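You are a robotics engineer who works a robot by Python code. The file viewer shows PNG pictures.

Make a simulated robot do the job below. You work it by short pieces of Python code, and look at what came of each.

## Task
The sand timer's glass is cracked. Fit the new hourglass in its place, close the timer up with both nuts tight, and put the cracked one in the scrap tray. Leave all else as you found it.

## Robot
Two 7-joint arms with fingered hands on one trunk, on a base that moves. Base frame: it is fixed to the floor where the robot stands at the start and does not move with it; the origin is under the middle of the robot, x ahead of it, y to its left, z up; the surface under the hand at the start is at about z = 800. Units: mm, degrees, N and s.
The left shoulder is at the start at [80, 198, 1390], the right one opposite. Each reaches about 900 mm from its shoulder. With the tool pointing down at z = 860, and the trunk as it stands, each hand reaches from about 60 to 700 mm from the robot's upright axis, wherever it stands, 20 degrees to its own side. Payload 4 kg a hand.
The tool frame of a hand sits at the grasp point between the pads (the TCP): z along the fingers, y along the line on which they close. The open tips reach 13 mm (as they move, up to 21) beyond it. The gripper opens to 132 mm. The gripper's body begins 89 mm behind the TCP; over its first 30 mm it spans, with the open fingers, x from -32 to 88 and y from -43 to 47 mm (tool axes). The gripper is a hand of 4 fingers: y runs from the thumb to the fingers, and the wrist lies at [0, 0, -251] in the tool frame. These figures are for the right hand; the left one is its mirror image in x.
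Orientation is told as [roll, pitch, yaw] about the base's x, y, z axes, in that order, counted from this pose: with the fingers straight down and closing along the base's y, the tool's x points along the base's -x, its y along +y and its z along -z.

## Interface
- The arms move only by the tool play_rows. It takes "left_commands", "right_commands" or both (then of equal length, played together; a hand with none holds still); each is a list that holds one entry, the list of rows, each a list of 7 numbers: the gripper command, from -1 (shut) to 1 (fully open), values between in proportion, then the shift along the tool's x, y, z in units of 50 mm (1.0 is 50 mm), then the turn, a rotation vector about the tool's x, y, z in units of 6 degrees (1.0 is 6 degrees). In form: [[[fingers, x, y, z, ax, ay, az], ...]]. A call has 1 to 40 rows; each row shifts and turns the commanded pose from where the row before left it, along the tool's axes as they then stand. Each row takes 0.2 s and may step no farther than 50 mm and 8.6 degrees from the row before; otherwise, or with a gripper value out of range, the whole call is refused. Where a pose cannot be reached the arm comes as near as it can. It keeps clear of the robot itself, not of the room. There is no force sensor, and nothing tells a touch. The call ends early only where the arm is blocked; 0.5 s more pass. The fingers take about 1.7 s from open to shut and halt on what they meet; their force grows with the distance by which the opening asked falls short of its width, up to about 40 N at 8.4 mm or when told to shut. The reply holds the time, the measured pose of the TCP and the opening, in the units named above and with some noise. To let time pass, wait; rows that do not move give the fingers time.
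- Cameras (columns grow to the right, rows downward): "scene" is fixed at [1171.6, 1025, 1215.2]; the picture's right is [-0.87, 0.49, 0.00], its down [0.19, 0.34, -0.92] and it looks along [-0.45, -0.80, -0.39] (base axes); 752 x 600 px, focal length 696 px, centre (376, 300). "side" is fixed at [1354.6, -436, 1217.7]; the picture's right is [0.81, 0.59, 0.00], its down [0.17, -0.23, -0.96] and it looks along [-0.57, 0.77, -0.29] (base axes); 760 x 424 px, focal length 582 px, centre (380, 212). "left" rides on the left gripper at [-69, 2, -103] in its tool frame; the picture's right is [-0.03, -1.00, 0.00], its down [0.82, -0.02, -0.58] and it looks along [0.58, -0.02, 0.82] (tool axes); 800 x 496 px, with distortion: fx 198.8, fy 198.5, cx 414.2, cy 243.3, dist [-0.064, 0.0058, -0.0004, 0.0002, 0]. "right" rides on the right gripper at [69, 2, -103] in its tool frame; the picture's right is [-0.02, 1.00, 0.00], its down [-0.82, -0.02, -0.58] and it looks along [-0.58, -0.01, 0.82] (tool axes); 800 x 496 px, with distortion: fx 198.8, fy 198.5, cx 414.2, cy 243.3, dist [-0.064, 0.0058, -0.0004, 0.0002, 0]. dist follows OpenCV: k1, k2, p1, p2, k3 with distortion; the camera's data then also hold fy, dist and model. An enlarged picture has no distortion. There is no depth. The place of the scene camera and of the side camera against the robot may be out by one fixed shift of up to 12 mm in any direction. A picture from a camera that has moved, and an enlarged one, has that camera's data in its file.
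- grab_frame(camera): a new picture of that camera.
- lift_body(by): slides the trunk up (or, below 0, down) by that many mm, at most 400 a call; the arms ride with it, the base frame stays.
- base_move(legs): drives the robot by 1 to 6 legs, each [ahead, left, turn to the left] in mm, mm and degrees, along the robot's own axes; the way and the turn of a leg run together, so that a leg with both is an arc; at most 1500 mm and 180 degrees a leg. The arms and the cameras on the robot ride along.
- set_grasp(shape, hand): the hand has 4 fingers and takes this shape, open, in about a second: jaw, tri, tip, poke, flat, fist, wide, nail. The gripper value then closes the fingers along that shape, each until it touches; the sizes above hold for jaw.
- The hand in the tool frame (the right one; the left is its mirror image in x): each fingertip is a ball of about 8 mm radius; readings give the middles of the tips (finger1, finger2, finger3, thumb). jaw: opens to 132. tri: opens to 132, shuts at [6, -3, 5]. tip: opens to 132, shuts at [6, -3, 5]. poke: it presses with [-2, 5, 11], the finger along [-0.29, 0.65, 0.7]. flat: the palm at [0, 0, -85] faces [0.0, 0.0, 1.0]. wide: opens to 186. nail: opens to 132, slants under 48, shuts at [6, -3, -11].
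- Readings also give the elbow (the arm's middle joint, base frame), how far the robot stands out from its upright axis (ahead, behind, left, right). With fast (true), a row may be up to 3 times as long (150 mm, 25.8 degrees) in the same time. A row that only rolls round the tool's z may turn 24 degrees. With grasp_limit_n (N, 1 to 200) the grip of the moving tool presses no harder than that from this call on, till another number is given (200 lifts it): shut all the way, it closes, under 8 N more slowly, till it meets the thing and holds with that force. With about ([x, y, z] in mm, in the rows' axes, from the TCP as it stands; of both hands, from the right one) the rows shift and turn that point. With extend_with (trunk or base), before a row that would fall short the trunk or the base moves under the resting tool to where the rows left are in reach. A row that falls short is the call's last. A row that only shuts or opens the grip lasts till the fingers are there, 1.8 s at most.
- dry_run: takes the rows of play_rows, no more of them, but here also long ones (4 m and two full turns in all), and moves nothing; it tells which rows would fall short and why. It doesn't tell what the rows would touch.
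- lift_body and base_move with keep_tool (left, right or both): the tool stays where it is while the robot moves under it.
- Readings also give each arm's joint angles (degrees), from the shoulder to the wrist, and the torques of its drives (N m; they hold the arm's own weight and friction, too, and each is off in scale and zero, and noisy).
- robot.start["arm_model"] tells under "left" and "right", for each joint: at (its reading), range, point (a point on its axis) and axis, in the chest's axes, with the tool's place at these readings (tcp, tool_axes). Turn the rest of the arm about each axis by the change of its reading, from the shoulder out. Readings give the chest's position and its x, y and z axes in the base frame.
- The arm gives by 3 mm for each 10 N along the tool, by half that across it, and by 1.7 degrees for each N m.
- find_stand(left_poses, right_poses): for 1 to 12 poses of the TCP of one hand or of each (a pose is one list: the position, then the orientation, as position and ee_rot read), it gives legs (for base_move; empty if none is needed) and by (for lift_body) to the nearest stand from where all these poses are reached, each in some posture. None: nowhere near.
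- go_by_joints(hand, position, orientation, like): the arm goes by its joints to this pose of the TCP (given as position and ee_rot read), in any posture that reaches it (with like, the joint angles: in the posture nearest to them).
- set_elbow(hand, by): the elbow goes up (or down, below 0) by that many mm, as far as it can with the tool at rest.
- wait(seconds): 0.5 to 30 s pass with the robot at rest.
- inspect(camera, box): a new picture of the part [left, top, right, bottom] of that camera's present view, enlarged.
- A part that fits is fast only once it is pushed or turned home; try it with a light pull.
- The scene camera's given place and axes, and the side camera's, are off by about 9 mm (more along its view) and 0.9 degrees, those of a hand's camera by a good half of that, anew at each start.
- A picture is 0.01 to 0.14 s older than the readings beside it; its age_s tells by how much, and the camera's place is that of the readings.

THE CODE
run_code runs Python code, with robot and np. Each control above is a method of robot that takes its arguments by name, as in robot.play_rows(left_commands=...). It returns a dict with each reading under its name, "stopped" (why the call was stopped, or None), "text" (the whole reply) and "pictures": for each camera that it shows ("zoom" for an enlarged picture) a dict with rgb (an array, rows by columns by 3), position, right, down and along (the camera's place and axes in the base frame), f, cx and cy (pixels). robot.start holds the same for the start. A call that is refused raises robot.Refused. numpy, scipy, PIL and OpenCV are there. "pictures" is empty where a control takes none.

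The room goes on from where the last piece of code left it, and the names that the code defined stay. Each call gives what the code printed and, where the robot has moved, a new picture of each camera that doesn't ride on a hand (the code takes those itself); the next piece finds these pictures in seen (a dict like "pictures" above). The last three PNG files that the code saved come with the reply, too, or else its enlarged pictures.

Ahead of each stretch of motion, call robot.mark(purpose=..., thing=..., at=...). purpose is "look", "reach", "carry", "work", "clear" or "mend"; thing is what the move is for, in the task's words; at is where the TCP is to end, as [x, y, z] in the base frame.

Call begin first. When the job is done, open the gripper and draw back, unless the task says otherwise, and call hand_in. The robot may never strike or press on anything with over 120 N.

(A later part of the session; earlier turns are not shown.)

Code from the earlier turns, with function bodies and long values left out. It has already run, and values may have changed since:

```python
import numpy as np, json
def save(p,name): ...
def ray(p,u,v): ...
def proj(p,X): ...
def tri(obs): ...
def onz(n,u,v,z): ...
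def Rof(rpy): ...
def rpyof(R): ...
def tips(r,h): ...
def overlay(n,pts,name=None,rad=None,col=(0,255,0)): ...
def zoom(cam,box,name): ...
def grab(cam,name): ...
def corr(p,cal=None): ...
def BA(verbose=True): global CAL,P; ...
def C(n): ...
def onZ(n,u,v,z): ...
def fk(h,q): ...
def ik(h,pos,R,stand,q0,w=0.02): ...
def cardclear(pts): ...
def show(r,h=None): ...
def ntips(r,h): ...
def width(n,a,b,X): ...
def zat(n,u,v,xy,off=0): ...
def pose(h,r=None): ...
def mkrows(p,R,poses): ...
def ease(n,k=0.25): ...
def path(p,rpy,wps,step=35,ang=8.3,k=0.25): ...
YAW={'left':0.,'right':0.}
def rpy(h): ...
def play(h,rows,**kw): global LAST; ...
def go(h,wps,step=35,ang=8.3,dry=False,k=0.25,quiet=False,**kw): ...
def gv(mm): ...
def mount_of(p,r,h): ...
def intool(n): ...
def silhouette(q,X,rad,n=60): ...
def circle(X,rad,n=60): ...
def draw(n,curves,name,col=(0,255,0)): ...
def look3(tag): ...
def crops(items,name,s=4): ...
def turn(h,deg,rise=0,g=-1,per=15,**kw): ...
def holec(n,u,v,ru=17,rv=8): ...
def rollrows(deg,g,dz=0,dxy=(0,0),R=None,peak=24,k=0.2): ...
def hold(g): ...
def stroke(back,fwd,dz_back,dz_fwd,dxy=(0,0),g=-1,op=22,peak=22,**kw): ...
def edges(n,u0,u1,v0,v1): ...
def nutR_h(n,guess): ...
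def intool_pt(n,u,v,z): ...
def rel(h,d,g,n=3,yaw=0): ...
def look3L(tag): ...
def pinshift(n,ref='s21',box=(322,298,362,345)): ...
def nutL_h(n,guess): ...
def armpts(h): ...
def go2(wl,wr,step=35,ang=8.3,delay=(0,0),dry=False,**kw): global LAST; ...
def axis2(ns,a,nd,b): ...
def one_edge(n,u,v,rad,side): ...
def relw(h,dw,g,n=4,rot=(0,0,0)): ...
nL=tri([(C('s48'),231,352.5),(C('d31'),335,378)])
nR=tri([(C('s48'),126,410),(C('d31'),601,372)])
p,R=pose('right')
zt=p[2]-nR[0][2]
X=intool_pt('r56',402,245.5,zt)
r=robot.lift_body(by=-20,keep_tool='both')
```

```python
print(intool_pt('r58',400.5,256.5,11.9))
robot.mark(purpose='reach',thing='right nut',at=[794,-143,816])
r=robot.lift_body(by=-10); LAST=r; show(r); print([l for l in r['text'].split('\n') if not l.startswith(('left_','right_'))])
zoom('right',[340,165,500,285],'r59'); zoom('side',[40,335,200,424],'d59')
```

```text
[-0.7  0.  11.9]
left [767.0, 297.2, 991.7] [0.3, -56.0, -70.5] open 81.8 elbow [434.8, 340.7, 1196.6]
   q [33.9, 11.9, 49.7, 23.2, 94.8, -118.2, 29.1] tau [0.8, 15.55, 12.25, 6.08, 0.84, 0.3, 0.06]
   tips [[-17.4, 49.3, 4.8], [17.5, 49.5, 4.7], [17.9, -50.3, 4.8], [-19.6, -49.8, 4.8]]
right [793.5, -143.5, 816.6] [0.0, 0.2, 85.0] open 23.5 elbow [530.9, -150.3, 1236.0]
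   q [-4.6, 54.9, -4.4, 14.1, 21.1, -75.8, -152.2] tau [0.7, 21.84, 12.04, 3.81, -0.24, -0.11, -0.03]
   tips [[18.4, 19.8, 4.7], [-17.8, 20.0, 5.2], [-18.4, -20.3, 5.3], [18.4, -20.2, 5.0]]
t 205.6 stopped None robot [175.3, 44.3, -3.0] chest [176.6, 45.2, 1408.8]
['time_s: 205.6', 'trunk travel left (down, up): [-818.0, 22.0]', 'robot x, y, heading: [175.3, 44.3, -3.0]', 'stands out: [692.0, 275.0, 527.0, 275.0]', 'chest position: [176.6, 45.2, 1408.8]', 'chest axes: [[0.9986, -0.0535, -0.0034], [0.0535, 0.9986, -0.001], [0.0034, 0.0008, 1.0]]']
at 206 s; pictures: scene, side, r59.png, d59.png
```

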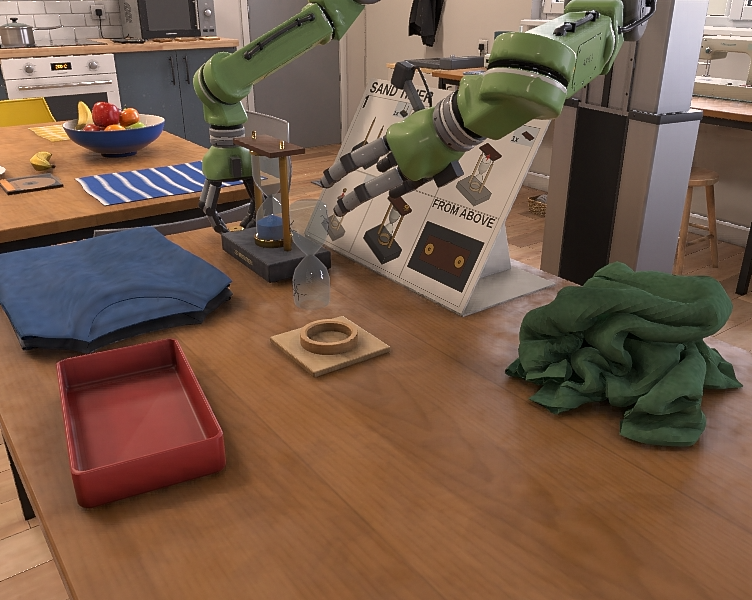

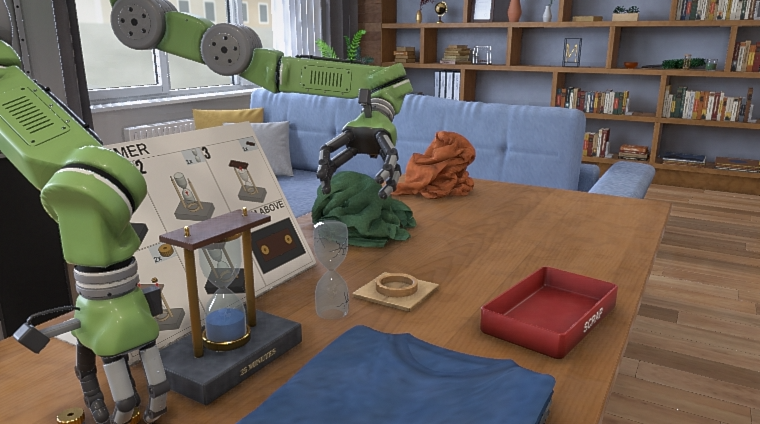

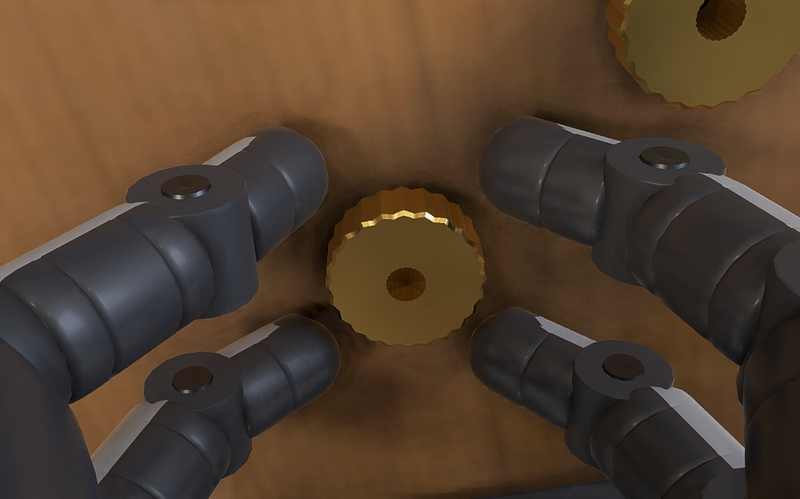

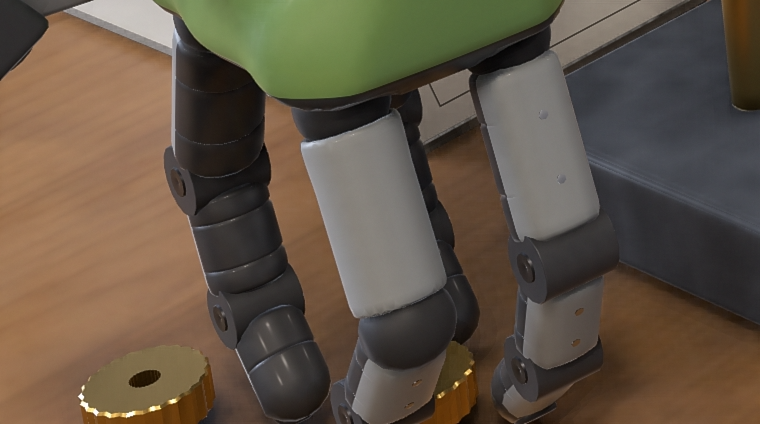

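```python
r=play('right',hold(-1)*2,grasp_limit_n=10); show(r,'right')
zoom('right',[340,165,500,285],'r60')
robot.mark(purpose='carry',thing='right nut',at=[784,-37,1030])
r=play('right',[[-1,0,0,-d/50,0,0,0] for d in (4,8,12)]); show(r,'right')
zoom('right',[340,165,500,285],'r61'); zoom('side',[40,325,200,414],'d61')
```

```text
right [793.1, -143.6, 816.3] [0.0, 0.2, 85.0] open 0.0 elbow [530.9, -150.3, 1236.0]
   q [-4.6, 54.9, -4.5, 14.1, 21.1, -75.8, -152.2] tau [0.93, 21.56, 11.27, 3.29, -0.28, -0.17, -0.04]
   tips [[18.1, 6.3, 5.3], [-17.4, 5.0, 4.9], [-18.5, -7.1, 5.2], [19.0, -6.0, 4.4]]
t 207.4 stopped None robot [175.3, 44.2, -3.0] chest [176.4, 45.1, 1408.8]
right [793.1, -144.0, 839.9] [-0.1, 0.2, 85.0] open 0.0 elbow [505.9, -153.6, 1212.9]
   q [-4.6, 40.2, 13.5, 20.2, 25.4, -87.6, -147.9] tau [0.91, 20.84, 12.57, 4.04, -0.32, -0.07, -0.02]
   tips [[17.5, 5.0, 3.8], [-17.4, 5.0, 4.9], [-18.1, -6.4, 5.5], [19.0, -6.0, 4.4]]
t 208.4 stopped None robot [175.3, 44.2, -3.0] chest [175.1, 44.7, 1411.8]
at 208 s; pictures: scene, side, r60.png, r61.png, d61.png
```

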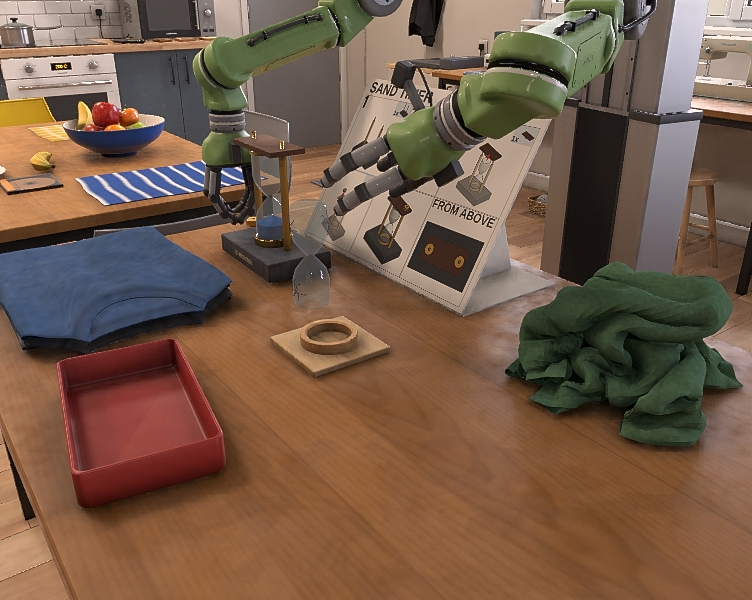

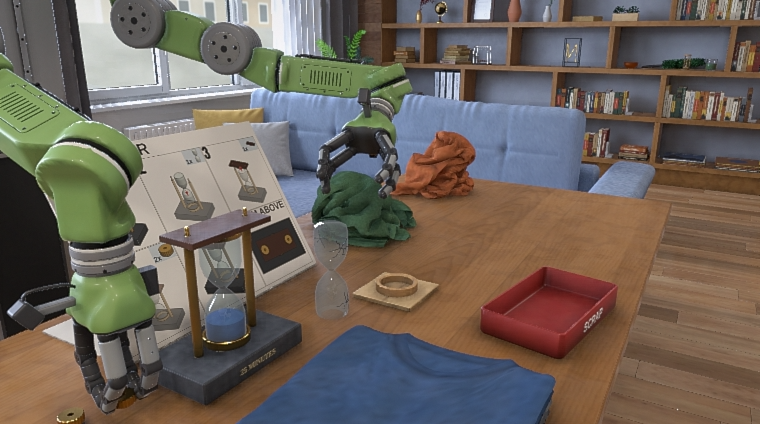

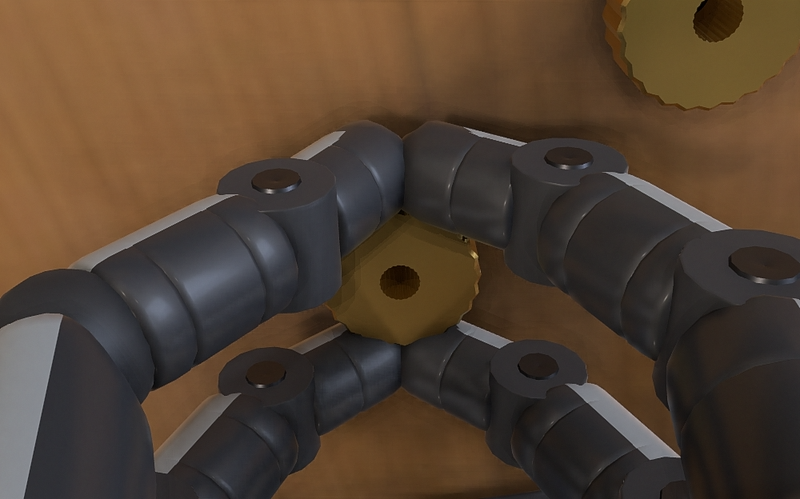

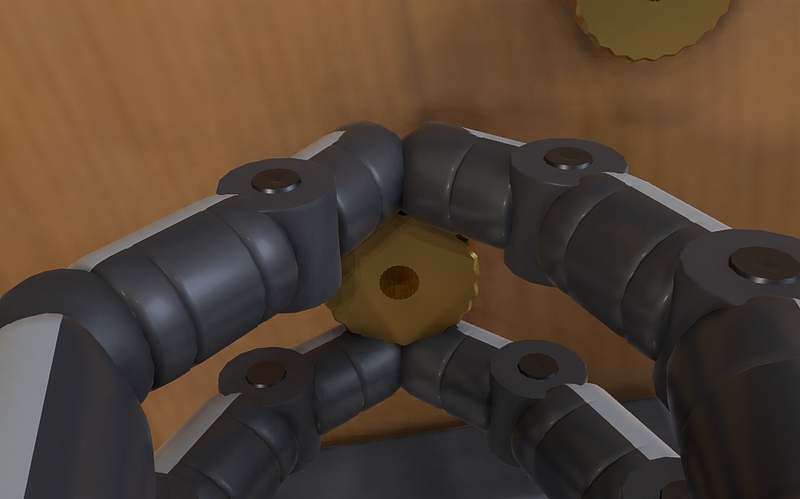

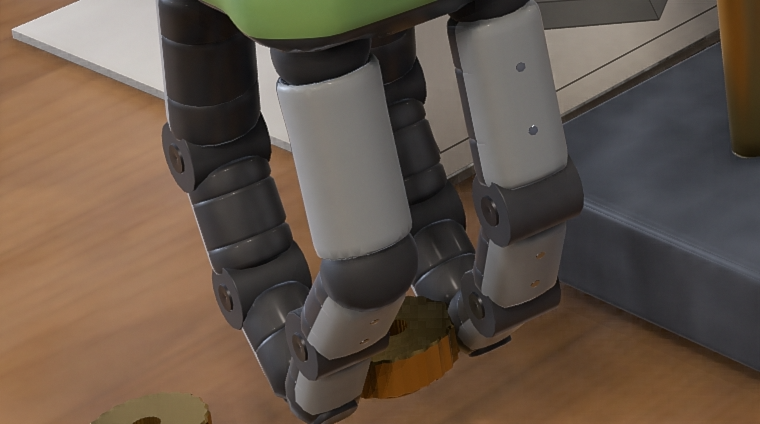

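```python
go('right',[([792,-143,990],[0,0,100],-1),([790,-125,1035],[0,0,112],-1),([785,-50,1042],[0,0,132],-1),([784.2,-36.7,1026],[0,0,138],-1)],step=30)
zoom('right',[340,165,500,285],'r62'); zoom('scene',[195,80,325,180],'s62'); zoom('side',[130,180,257,251],'d62')
```

```text
right [783.3, -37.4, 1026.5] [0.2, 0.1, 137.9] open 0.0 elbow [477.6, -103.5, 1257.2]
   q [-15.7, 26.6, 44.9, 29.9, 44.6, -126.4, -170.5] tau [1.32, 19.94, 13.93, 5.02, -0.21, -0.15, 0.05]
   tips [[17.5, 5.0, 3.8], [-17.4, 5.0, 4.9], [-18.1, -6.4, 5.5], [19.0, -6.0, 4.4]]
t 211.1 stopped None robot [175.3, 44.2, -3.0] chest [174.9, 44.0, 1425.1]
at 211 s; pictures: scene, side, r62.png, s62.png, d62.png
```

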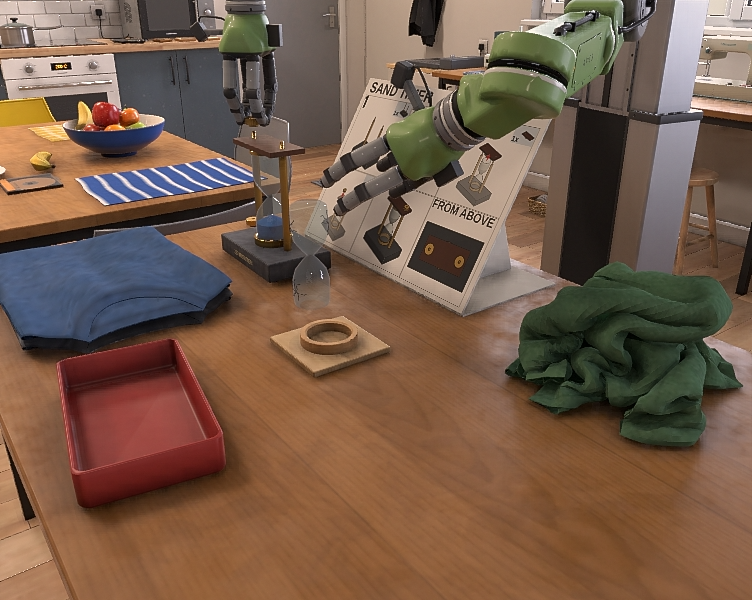

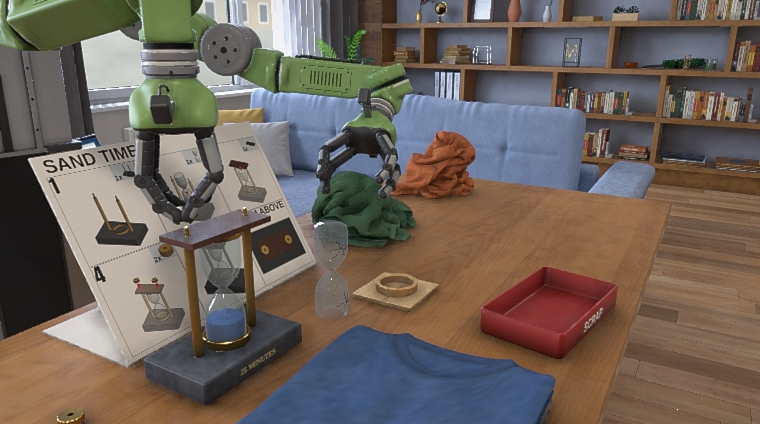

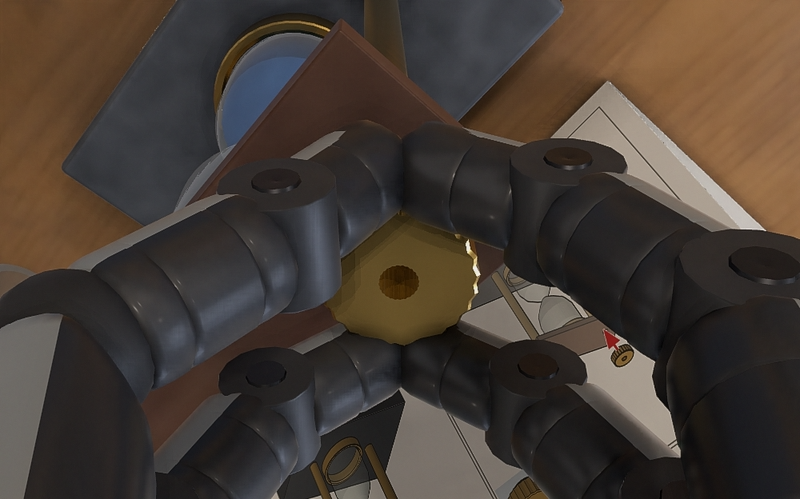

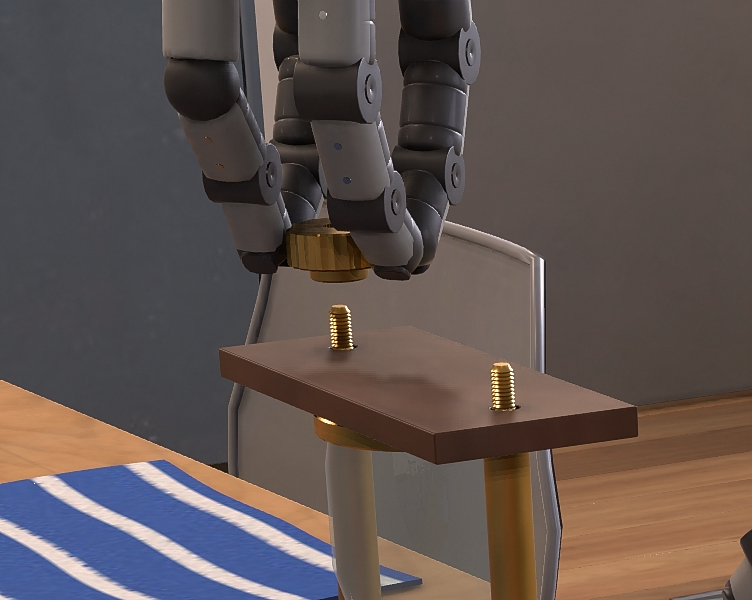

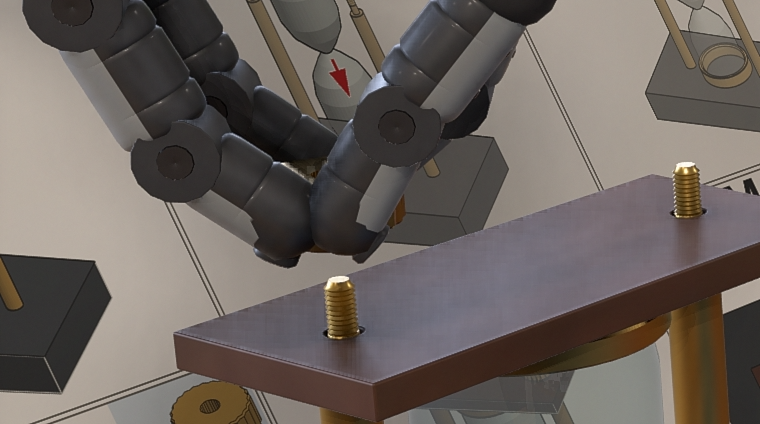

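```python
crops([('s62',(280,210,400,355)),('d62',(290,150,420,345))],'b.png',4)
n1,c1=one_edge('s62',309.5,274,8.2,1); n1b,c1b=one_edge('s62',367.5,273,8.2,-1); n2,c2=one_edge('d62',405,205,13.75,-1)
print(np.linalg.solve([(n1+n1b)/2,n2],[(c1+c1b)/2,c2]), zat('s62',338,282.5,[784,-37],8.2))
```

```text
[783.92328018 -36.63354287] 1012.4
at 211 s; pictures: b.png
```

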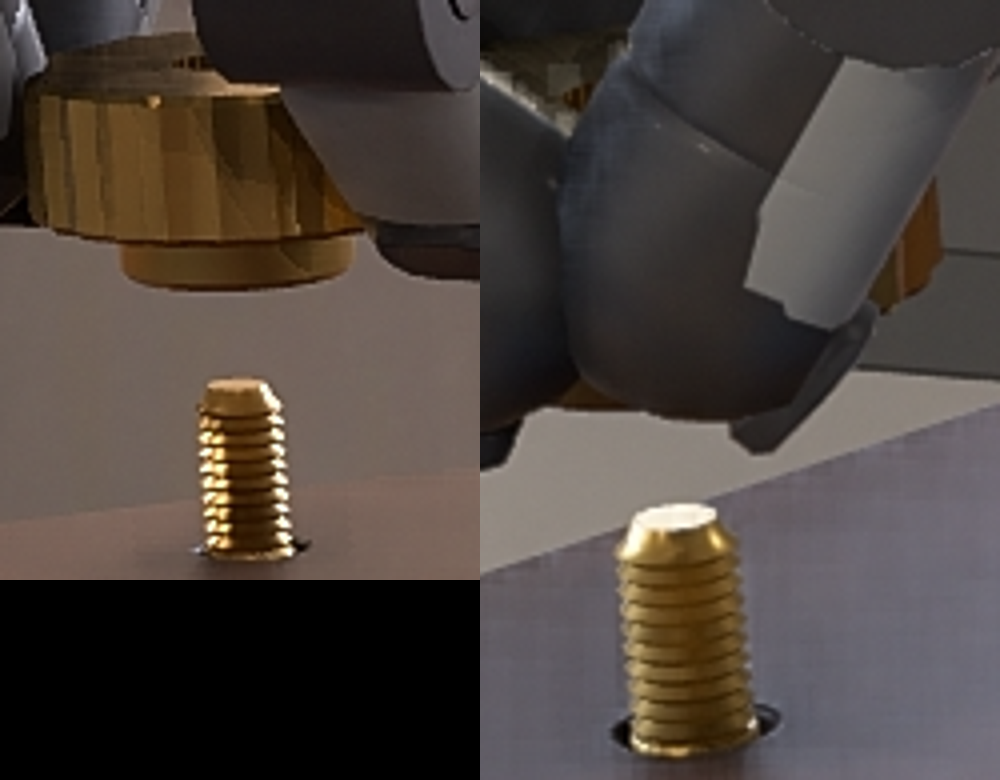

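```python
robot.mark(purpose='carry',thing='right nut',at=[784,-37,1011])
r=play('right',relw('right',[0.1,-0.1,-12],-1,7)); show(r,'right')
look3('63'); h=nutR_h('s63',6.7); print(h,pinshift('s63','s62',(486,358,520,405)))
if abs(h-6.7)<1.2:
    r=play('right',relw('right',[0,0,-(h-3.3)],-1,3)); show(r,'right'); look3('64'); print(nutR_h('s64',4))
```

```text
right [783.4, -36.7, 1015.4] [0.1, 0.1, 137.8] open 0.0 elbow [479.4, -102.3, 1250.7]
   q [-15.8, 26.6, 43.2, 30.3, 43.3, -124.3, -171.7] tau [0.61, 18.59, 13.25, 4.44, 0.2, 0.05, 0.1]
   tips [[17.5, 5.0, 3.8], [-17.4, 5.0, 4.9], [-18.1, -6.4, 5.5], [19.0, -6.0, 4.4]]
t 213.0 stopped None robot [175.3, 44.2, -3.0] chest [175.3, 43.8, 1425.0]
6.49 (0, 0, 0.99)
right [783.9, -37.2, 1013.1] [0.0, 0.2, 137.7] open 0.0 elbow [480.9, -102.5, 1248.7]
   q [-15.8, 26.6, 42.8, 30.5, 43.0, -123.8, -171.9] tau [-1.15, 18.68, 11.99, 3.55, 0.68, 0.13, -0.07]
   tips [[17.4, 6.0, 5.4], [-17.4, 5.0, 4.9], [-18.1, -6.4, 5.5], [18.0, -6.4, 5.2]]
t 214.1 stopped None robot [175.3, 44.2, -3.0] chest [176.9, 43.0, 1425.0]
4.07
at 214 s; pictures: scene, side, r64.png, s64.png, d64.png
```

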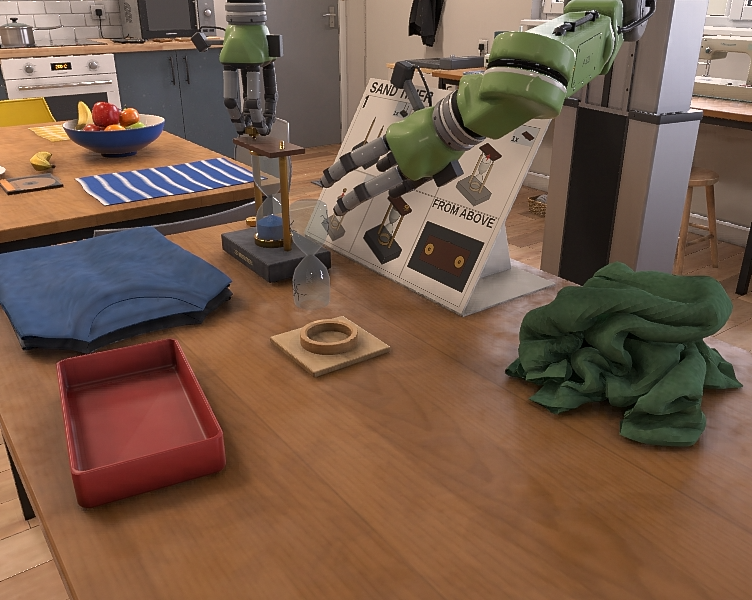

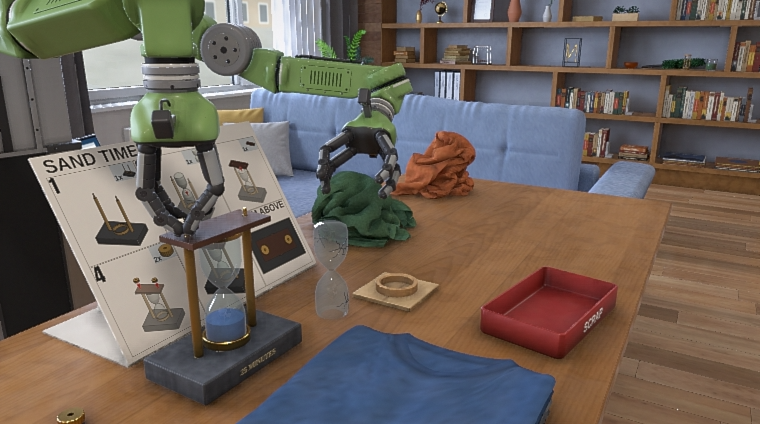

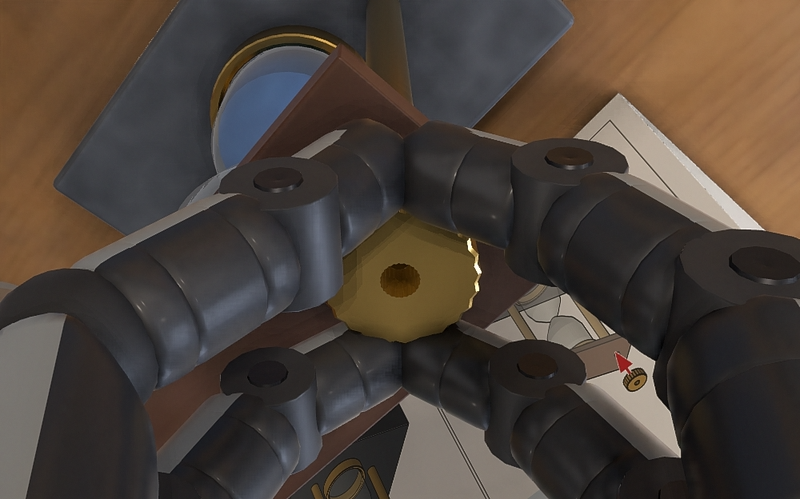

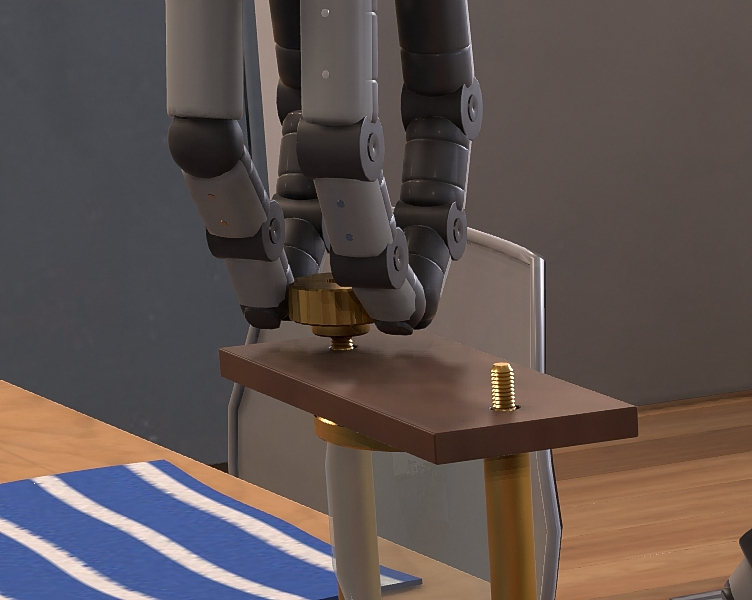

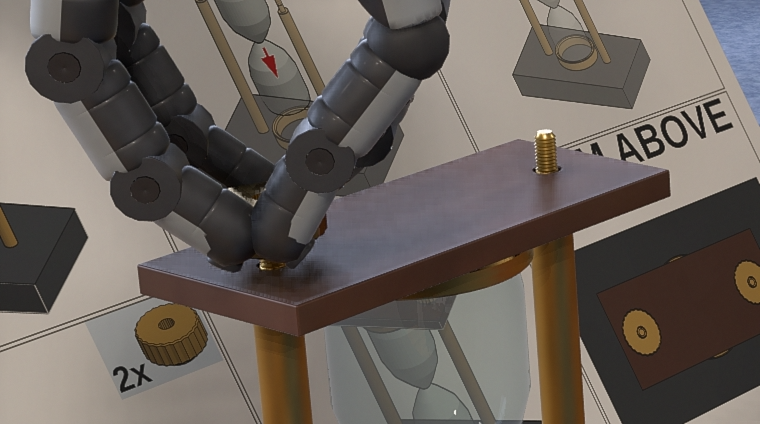

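```python
robot.mark(purpose='work',thing='right nut',at=[784,-37,1009.5])
rows,_=rollrows(-336,-1,-0.9,(0,-0.2),pose('right')[1],peak=20); r=play('right',rows,fast=True); YAW['right']-=336; show(r,'right')
look3('65'); print(nutR_h('s65',3.2),pinshift('s65','s62',(486,358,520,405)))
```

```text
right [783.4, -38.3, 1011.9] [0.3, 0.0, 161.8] open 0.0 elbow [480.4, -106.2, 1274.6]
   q [-15.7, 26.5, 56.2, 11.8, 38.5, -116.1, 159.6] tau [-0.53, 18.89, 12.6, 4.07, 0.58, -0.04, -0.05]
   tips [[18.0, 2.6, 3.0], [-17.4, 5.0, 4.9], [-18.1, -6.4, 5.5], [18.3, -4.0, 3.5]]
t 218.5 stopped None robot [175.3, 44.2, -3.0] chest [175.0, 44.7, 1412.4]
3.24 (0, 0, 0.96)
at 219 s; pictures: scene, side, r65.png, s65.png, d65.png
```

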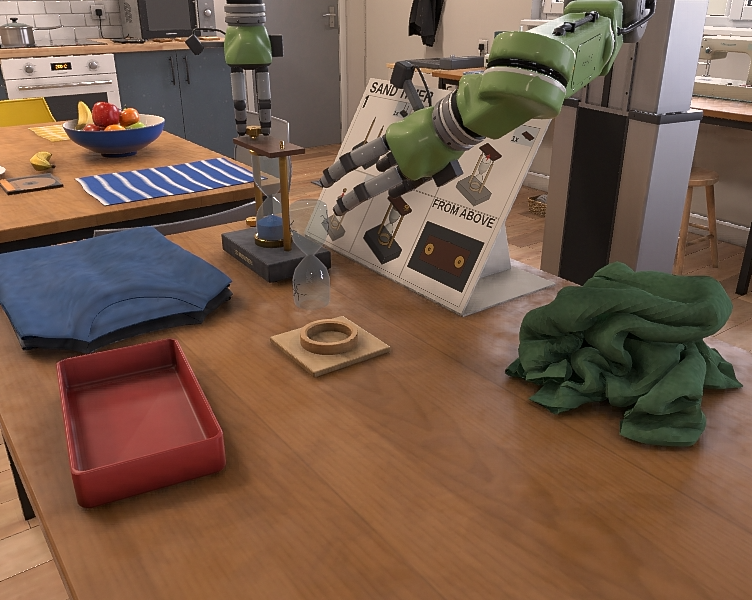

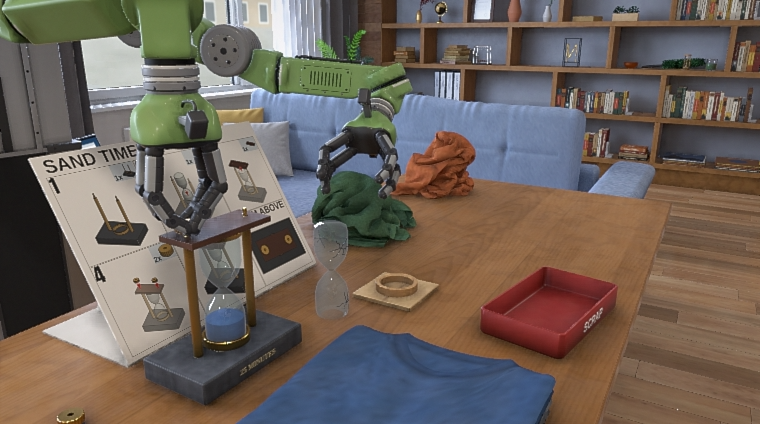

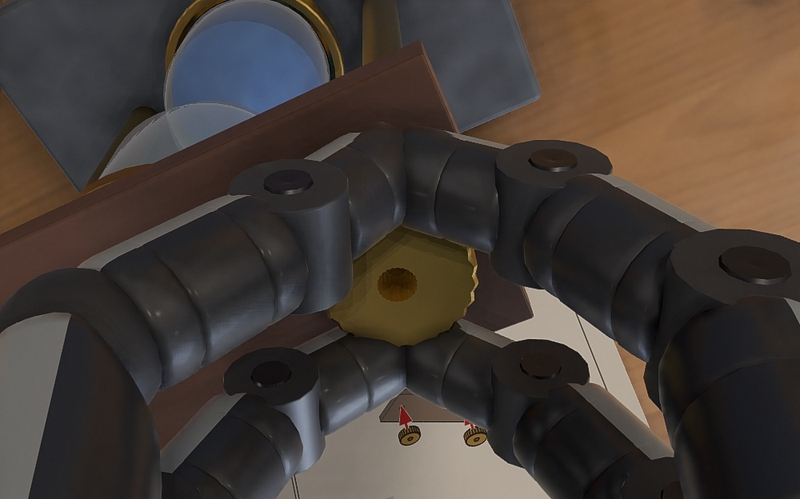

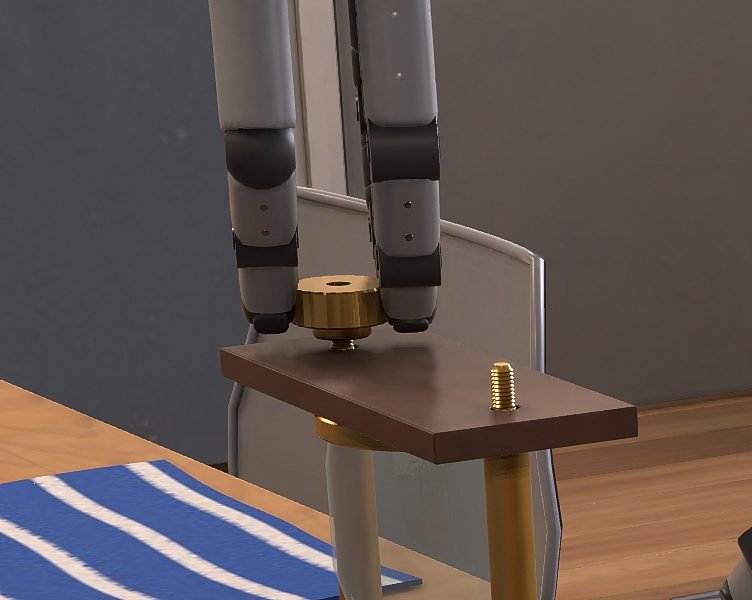

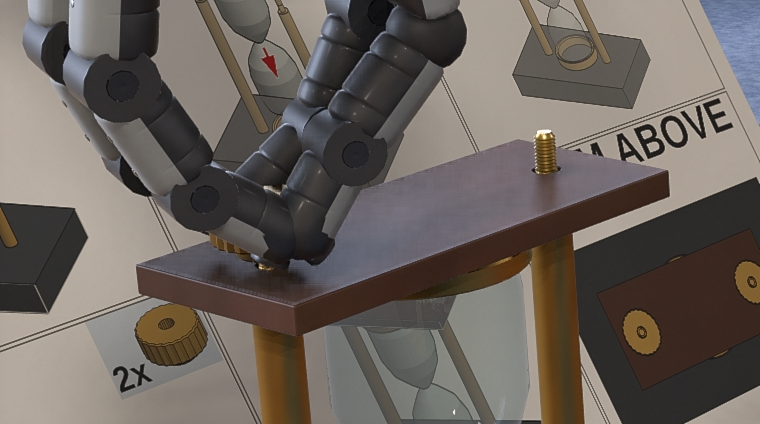

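```python
h=3.24; k=66
for i in range(3):
    r=stroke(334,-334,0.3,-0.93,(0.45,0.3) if i==0 else (0,0),g=-1,op=28,grasp_limit_n=12)
    look3(str(k)); h2=nutR_h('s%d'%k,h-0.93); ps=pinshift('s%d'%k,'s62',(486,358,520,405)); print(k,h2,ps); show(r,'right'); k+=1
    bad=abs(h2-(h-0.93))>0.25 or abs(ps[0])>3 or r['stopped']; h=h2
    if bad: break
```

```text
66 2.34 (0, 0, 0.96)
right [782.7, -37.5, 1008.1] [0.1, 0.0, 161.7] open 1.3 elbow [478.9, -103.5, 1271.9]
   q [-15.6, 26.2, 58.6, 10.2, 38.9, -116.6, 159.8] tau [-0.9, 19.65, 13.48, 5.09, 0.52, -0.04, -0.04]
   tips [[17.0, 4.4, 3.5], [-17.8, 7.9, 5.7], [-17.9, -4.1, 4.4], [18.7, -6.4, 2.6]]
t 227.9 stopped None robot [175.3, 44.3, -3.0] chest [177.7, 45.2, 1400.5]
67 1.48 (0, 0, 0.94)
right [783.2, -38.4, 1006.9] [-0.1, 0.1, 161.7] open 0.0 elbow [478.6, -102.9, 1260.9]
   q [-15.6, 25.8, 58.9, 12.2, 40.5, -119.3, 161.3] tau [-1.07, 21.22, 15.17, 5.08, 0.3, 0.1, 0.09]
   tips [[17.9, 2.9, 3.9], [-18.0, 3.0, 5.2], [-17.9, -4.1, 4.4], [19.1, -4.8, 3.6]]
t 237.4 stopped None robot [175.3, 44.3, -3.0] chest [175.8, 45.5, 1390.1]
68 0.54 (0, 0, 0.94)
right [782.9, -37.7, 1005.8] [0.3, 0.0, 161.7] open 1.2 elbow [479.9, -104.4, 1279.2]
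   q [-15.7, 28.0, 64.1, 1.0, 37.4, -113.9, 158.5] tau [-1.14, 20.22, 13.24, 4.53, 0.85, 0.36, 0.02]
   tips [[17.8, 3.7, 3.6], [-17.3, 5.3, 5.1], [-17.7, -4.9, 4.2], [19.3, -7.3, 4.0]]
t 247.1 stopped None robot [175.3, 44.3, -3.0] chest [176.3, 44.5, 1385.3]
at 247 s; pictures: scene, side, r68.png, s68.png, d68.png
```

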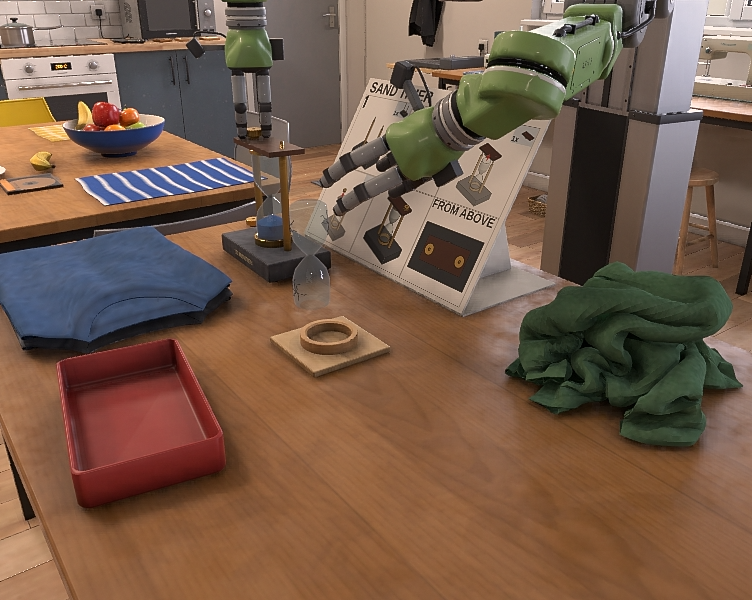

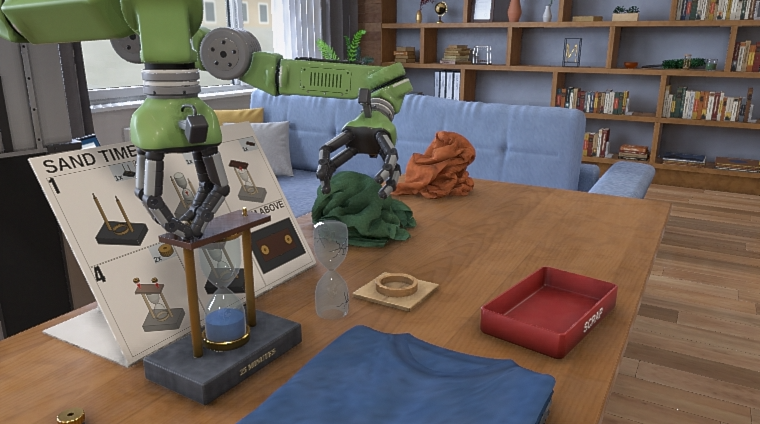

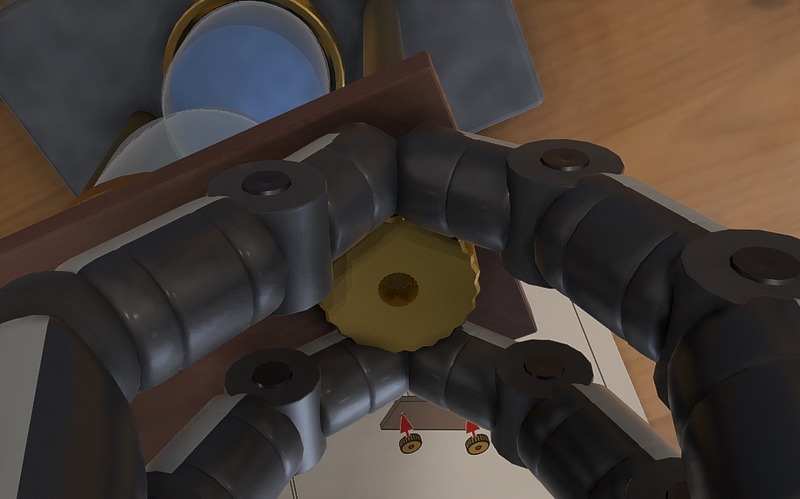

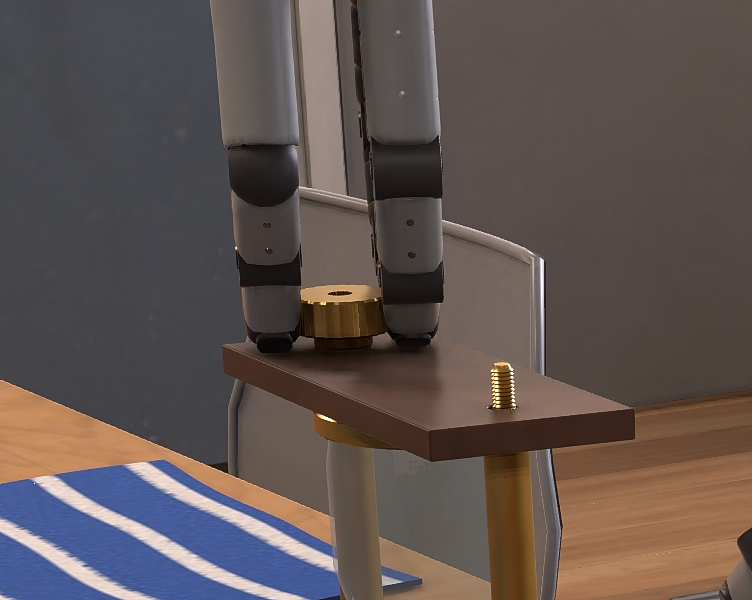

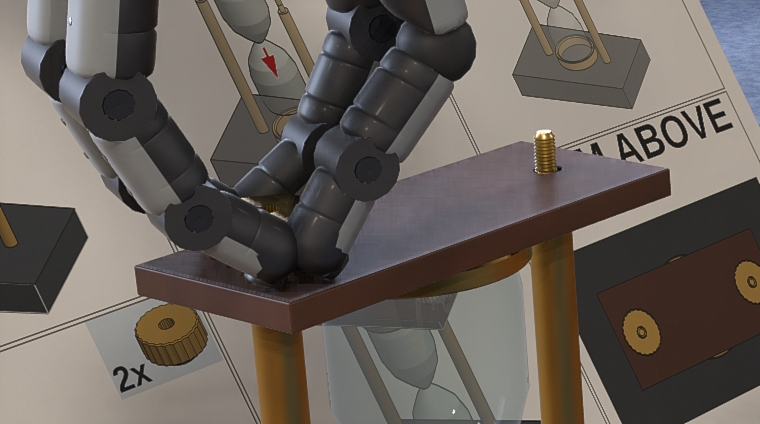

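```python
print(cardclear(armpts('left')))
R=pose('right')[1]
a,R=rollrows(330,gv(28),1.2,(0.9,0.4),R)
r=play('right',hold(gv(28))+[[gv(28),0,0,-1.2/50,0,0,0]]+a+hold(gv(28)),fast=True); YAW['right']+=330; show(r,'right'); look3('69'); print(nutR_h('s69',0.5))
```

```text
105.2899356529111
right [784.3, -33.9, 1008.7] [0.3, -0.1, 132.4] open 27.9 elbow [488.5, -101.8, 1194.4]
   q [-15.8, 31.7, 30.5, 47.0, 54.4, -140.6, -155.2] tau [0.13, 19.92, 13.64, 4.54, -0.17, -0.1, -0.13]
   tips [[18.2, 22.2, 4.7], [-18.0, 22.1, 5.6], [-17.9, -22.4, 6.2], [17.9, -22.1, 5.7]]
t 251.9 stopped None robot [175.3, 44.3, -3.0] chest [174.7, 46.0, 1385.9]
0.52
at 252 s; pictures: scene, side, r69.png, s69.png, d69.png
```

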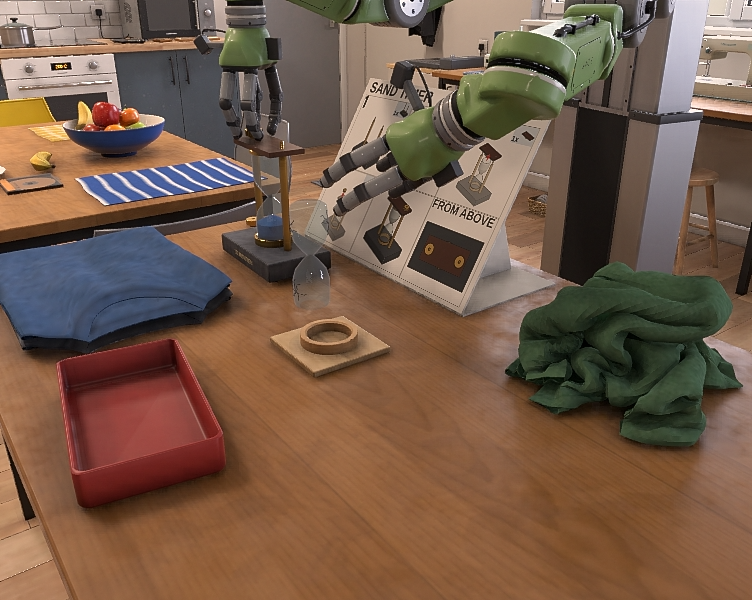

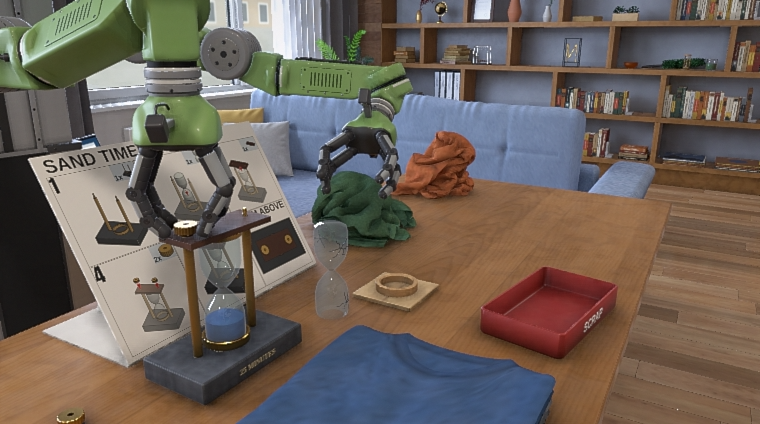

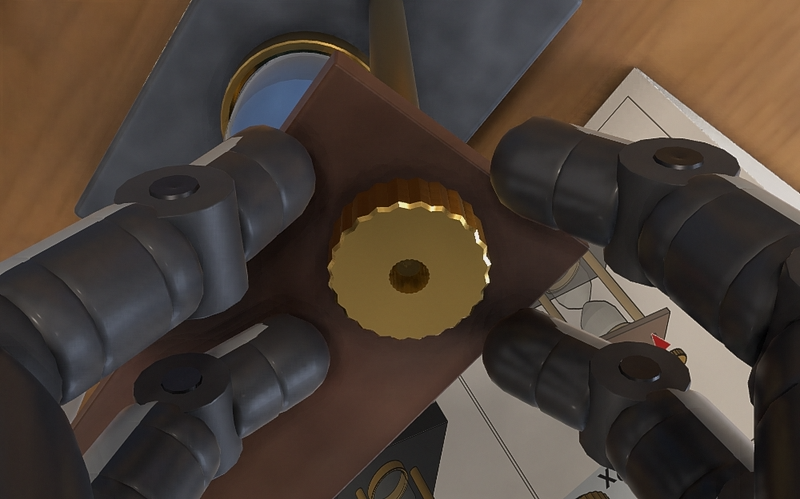

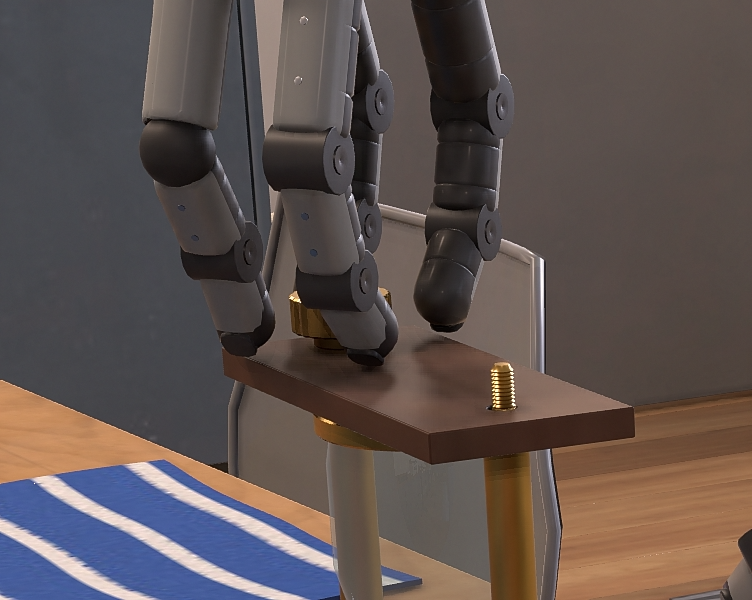

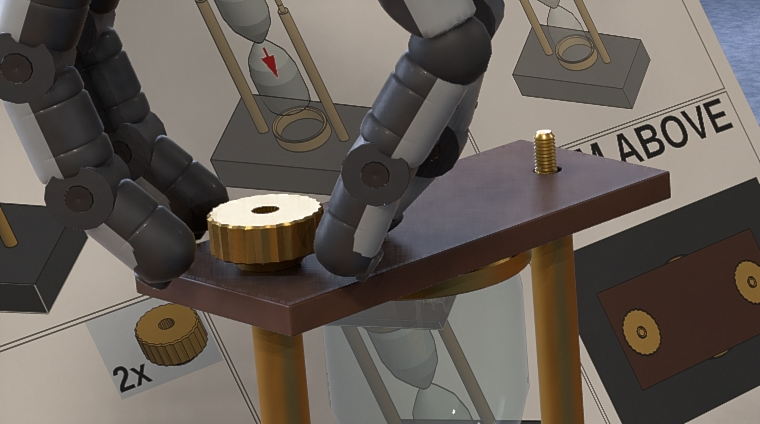

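```python
p,R=pose('right'); d=R.T@np.array([0.1,-1.3,0.8])
rows,_=rollrows(-165,-1,-0.3,(0,0),R,peak=18)
r=play('right',[[gv(20),*map(float,d/50),0,0,0]]+hold(-1)*2+rows,fast=True,grasp_limit_n=40); YAW['right']-=165; show(r,'right'); look3('70'); print(nutR_h('s70',0.1),pinshift('s70','s62',(486,358,520,405)))
```

```text
right [783.5, -37.0, 1007.8] [0.0, 0.1, -33.1] open 0.0 elbow [483.0, -107.2, 1246.2]
   q [-15.7, 26.1, 56.2, 17.3, 42.9, -123.4, -1.3] tau [-0.23, 21.0, 15.72, 4.79, 0.29, -0.12, -0.04]
   tips [[17.5, 5.2, 5.4], [-18.2, 5.1, 3.0], [-18.3, -3.7, 4.0], [19.0, -2.1, 2.4]]
t 256.7 stopped None robot [175.3, 44.2, -3.0] chest [177.0, 43.5, 1384.8]
0.11 (0, 0, 0.92)
at 257 s; pictures: scene, side, r70.png, s70.png, d70.png
```

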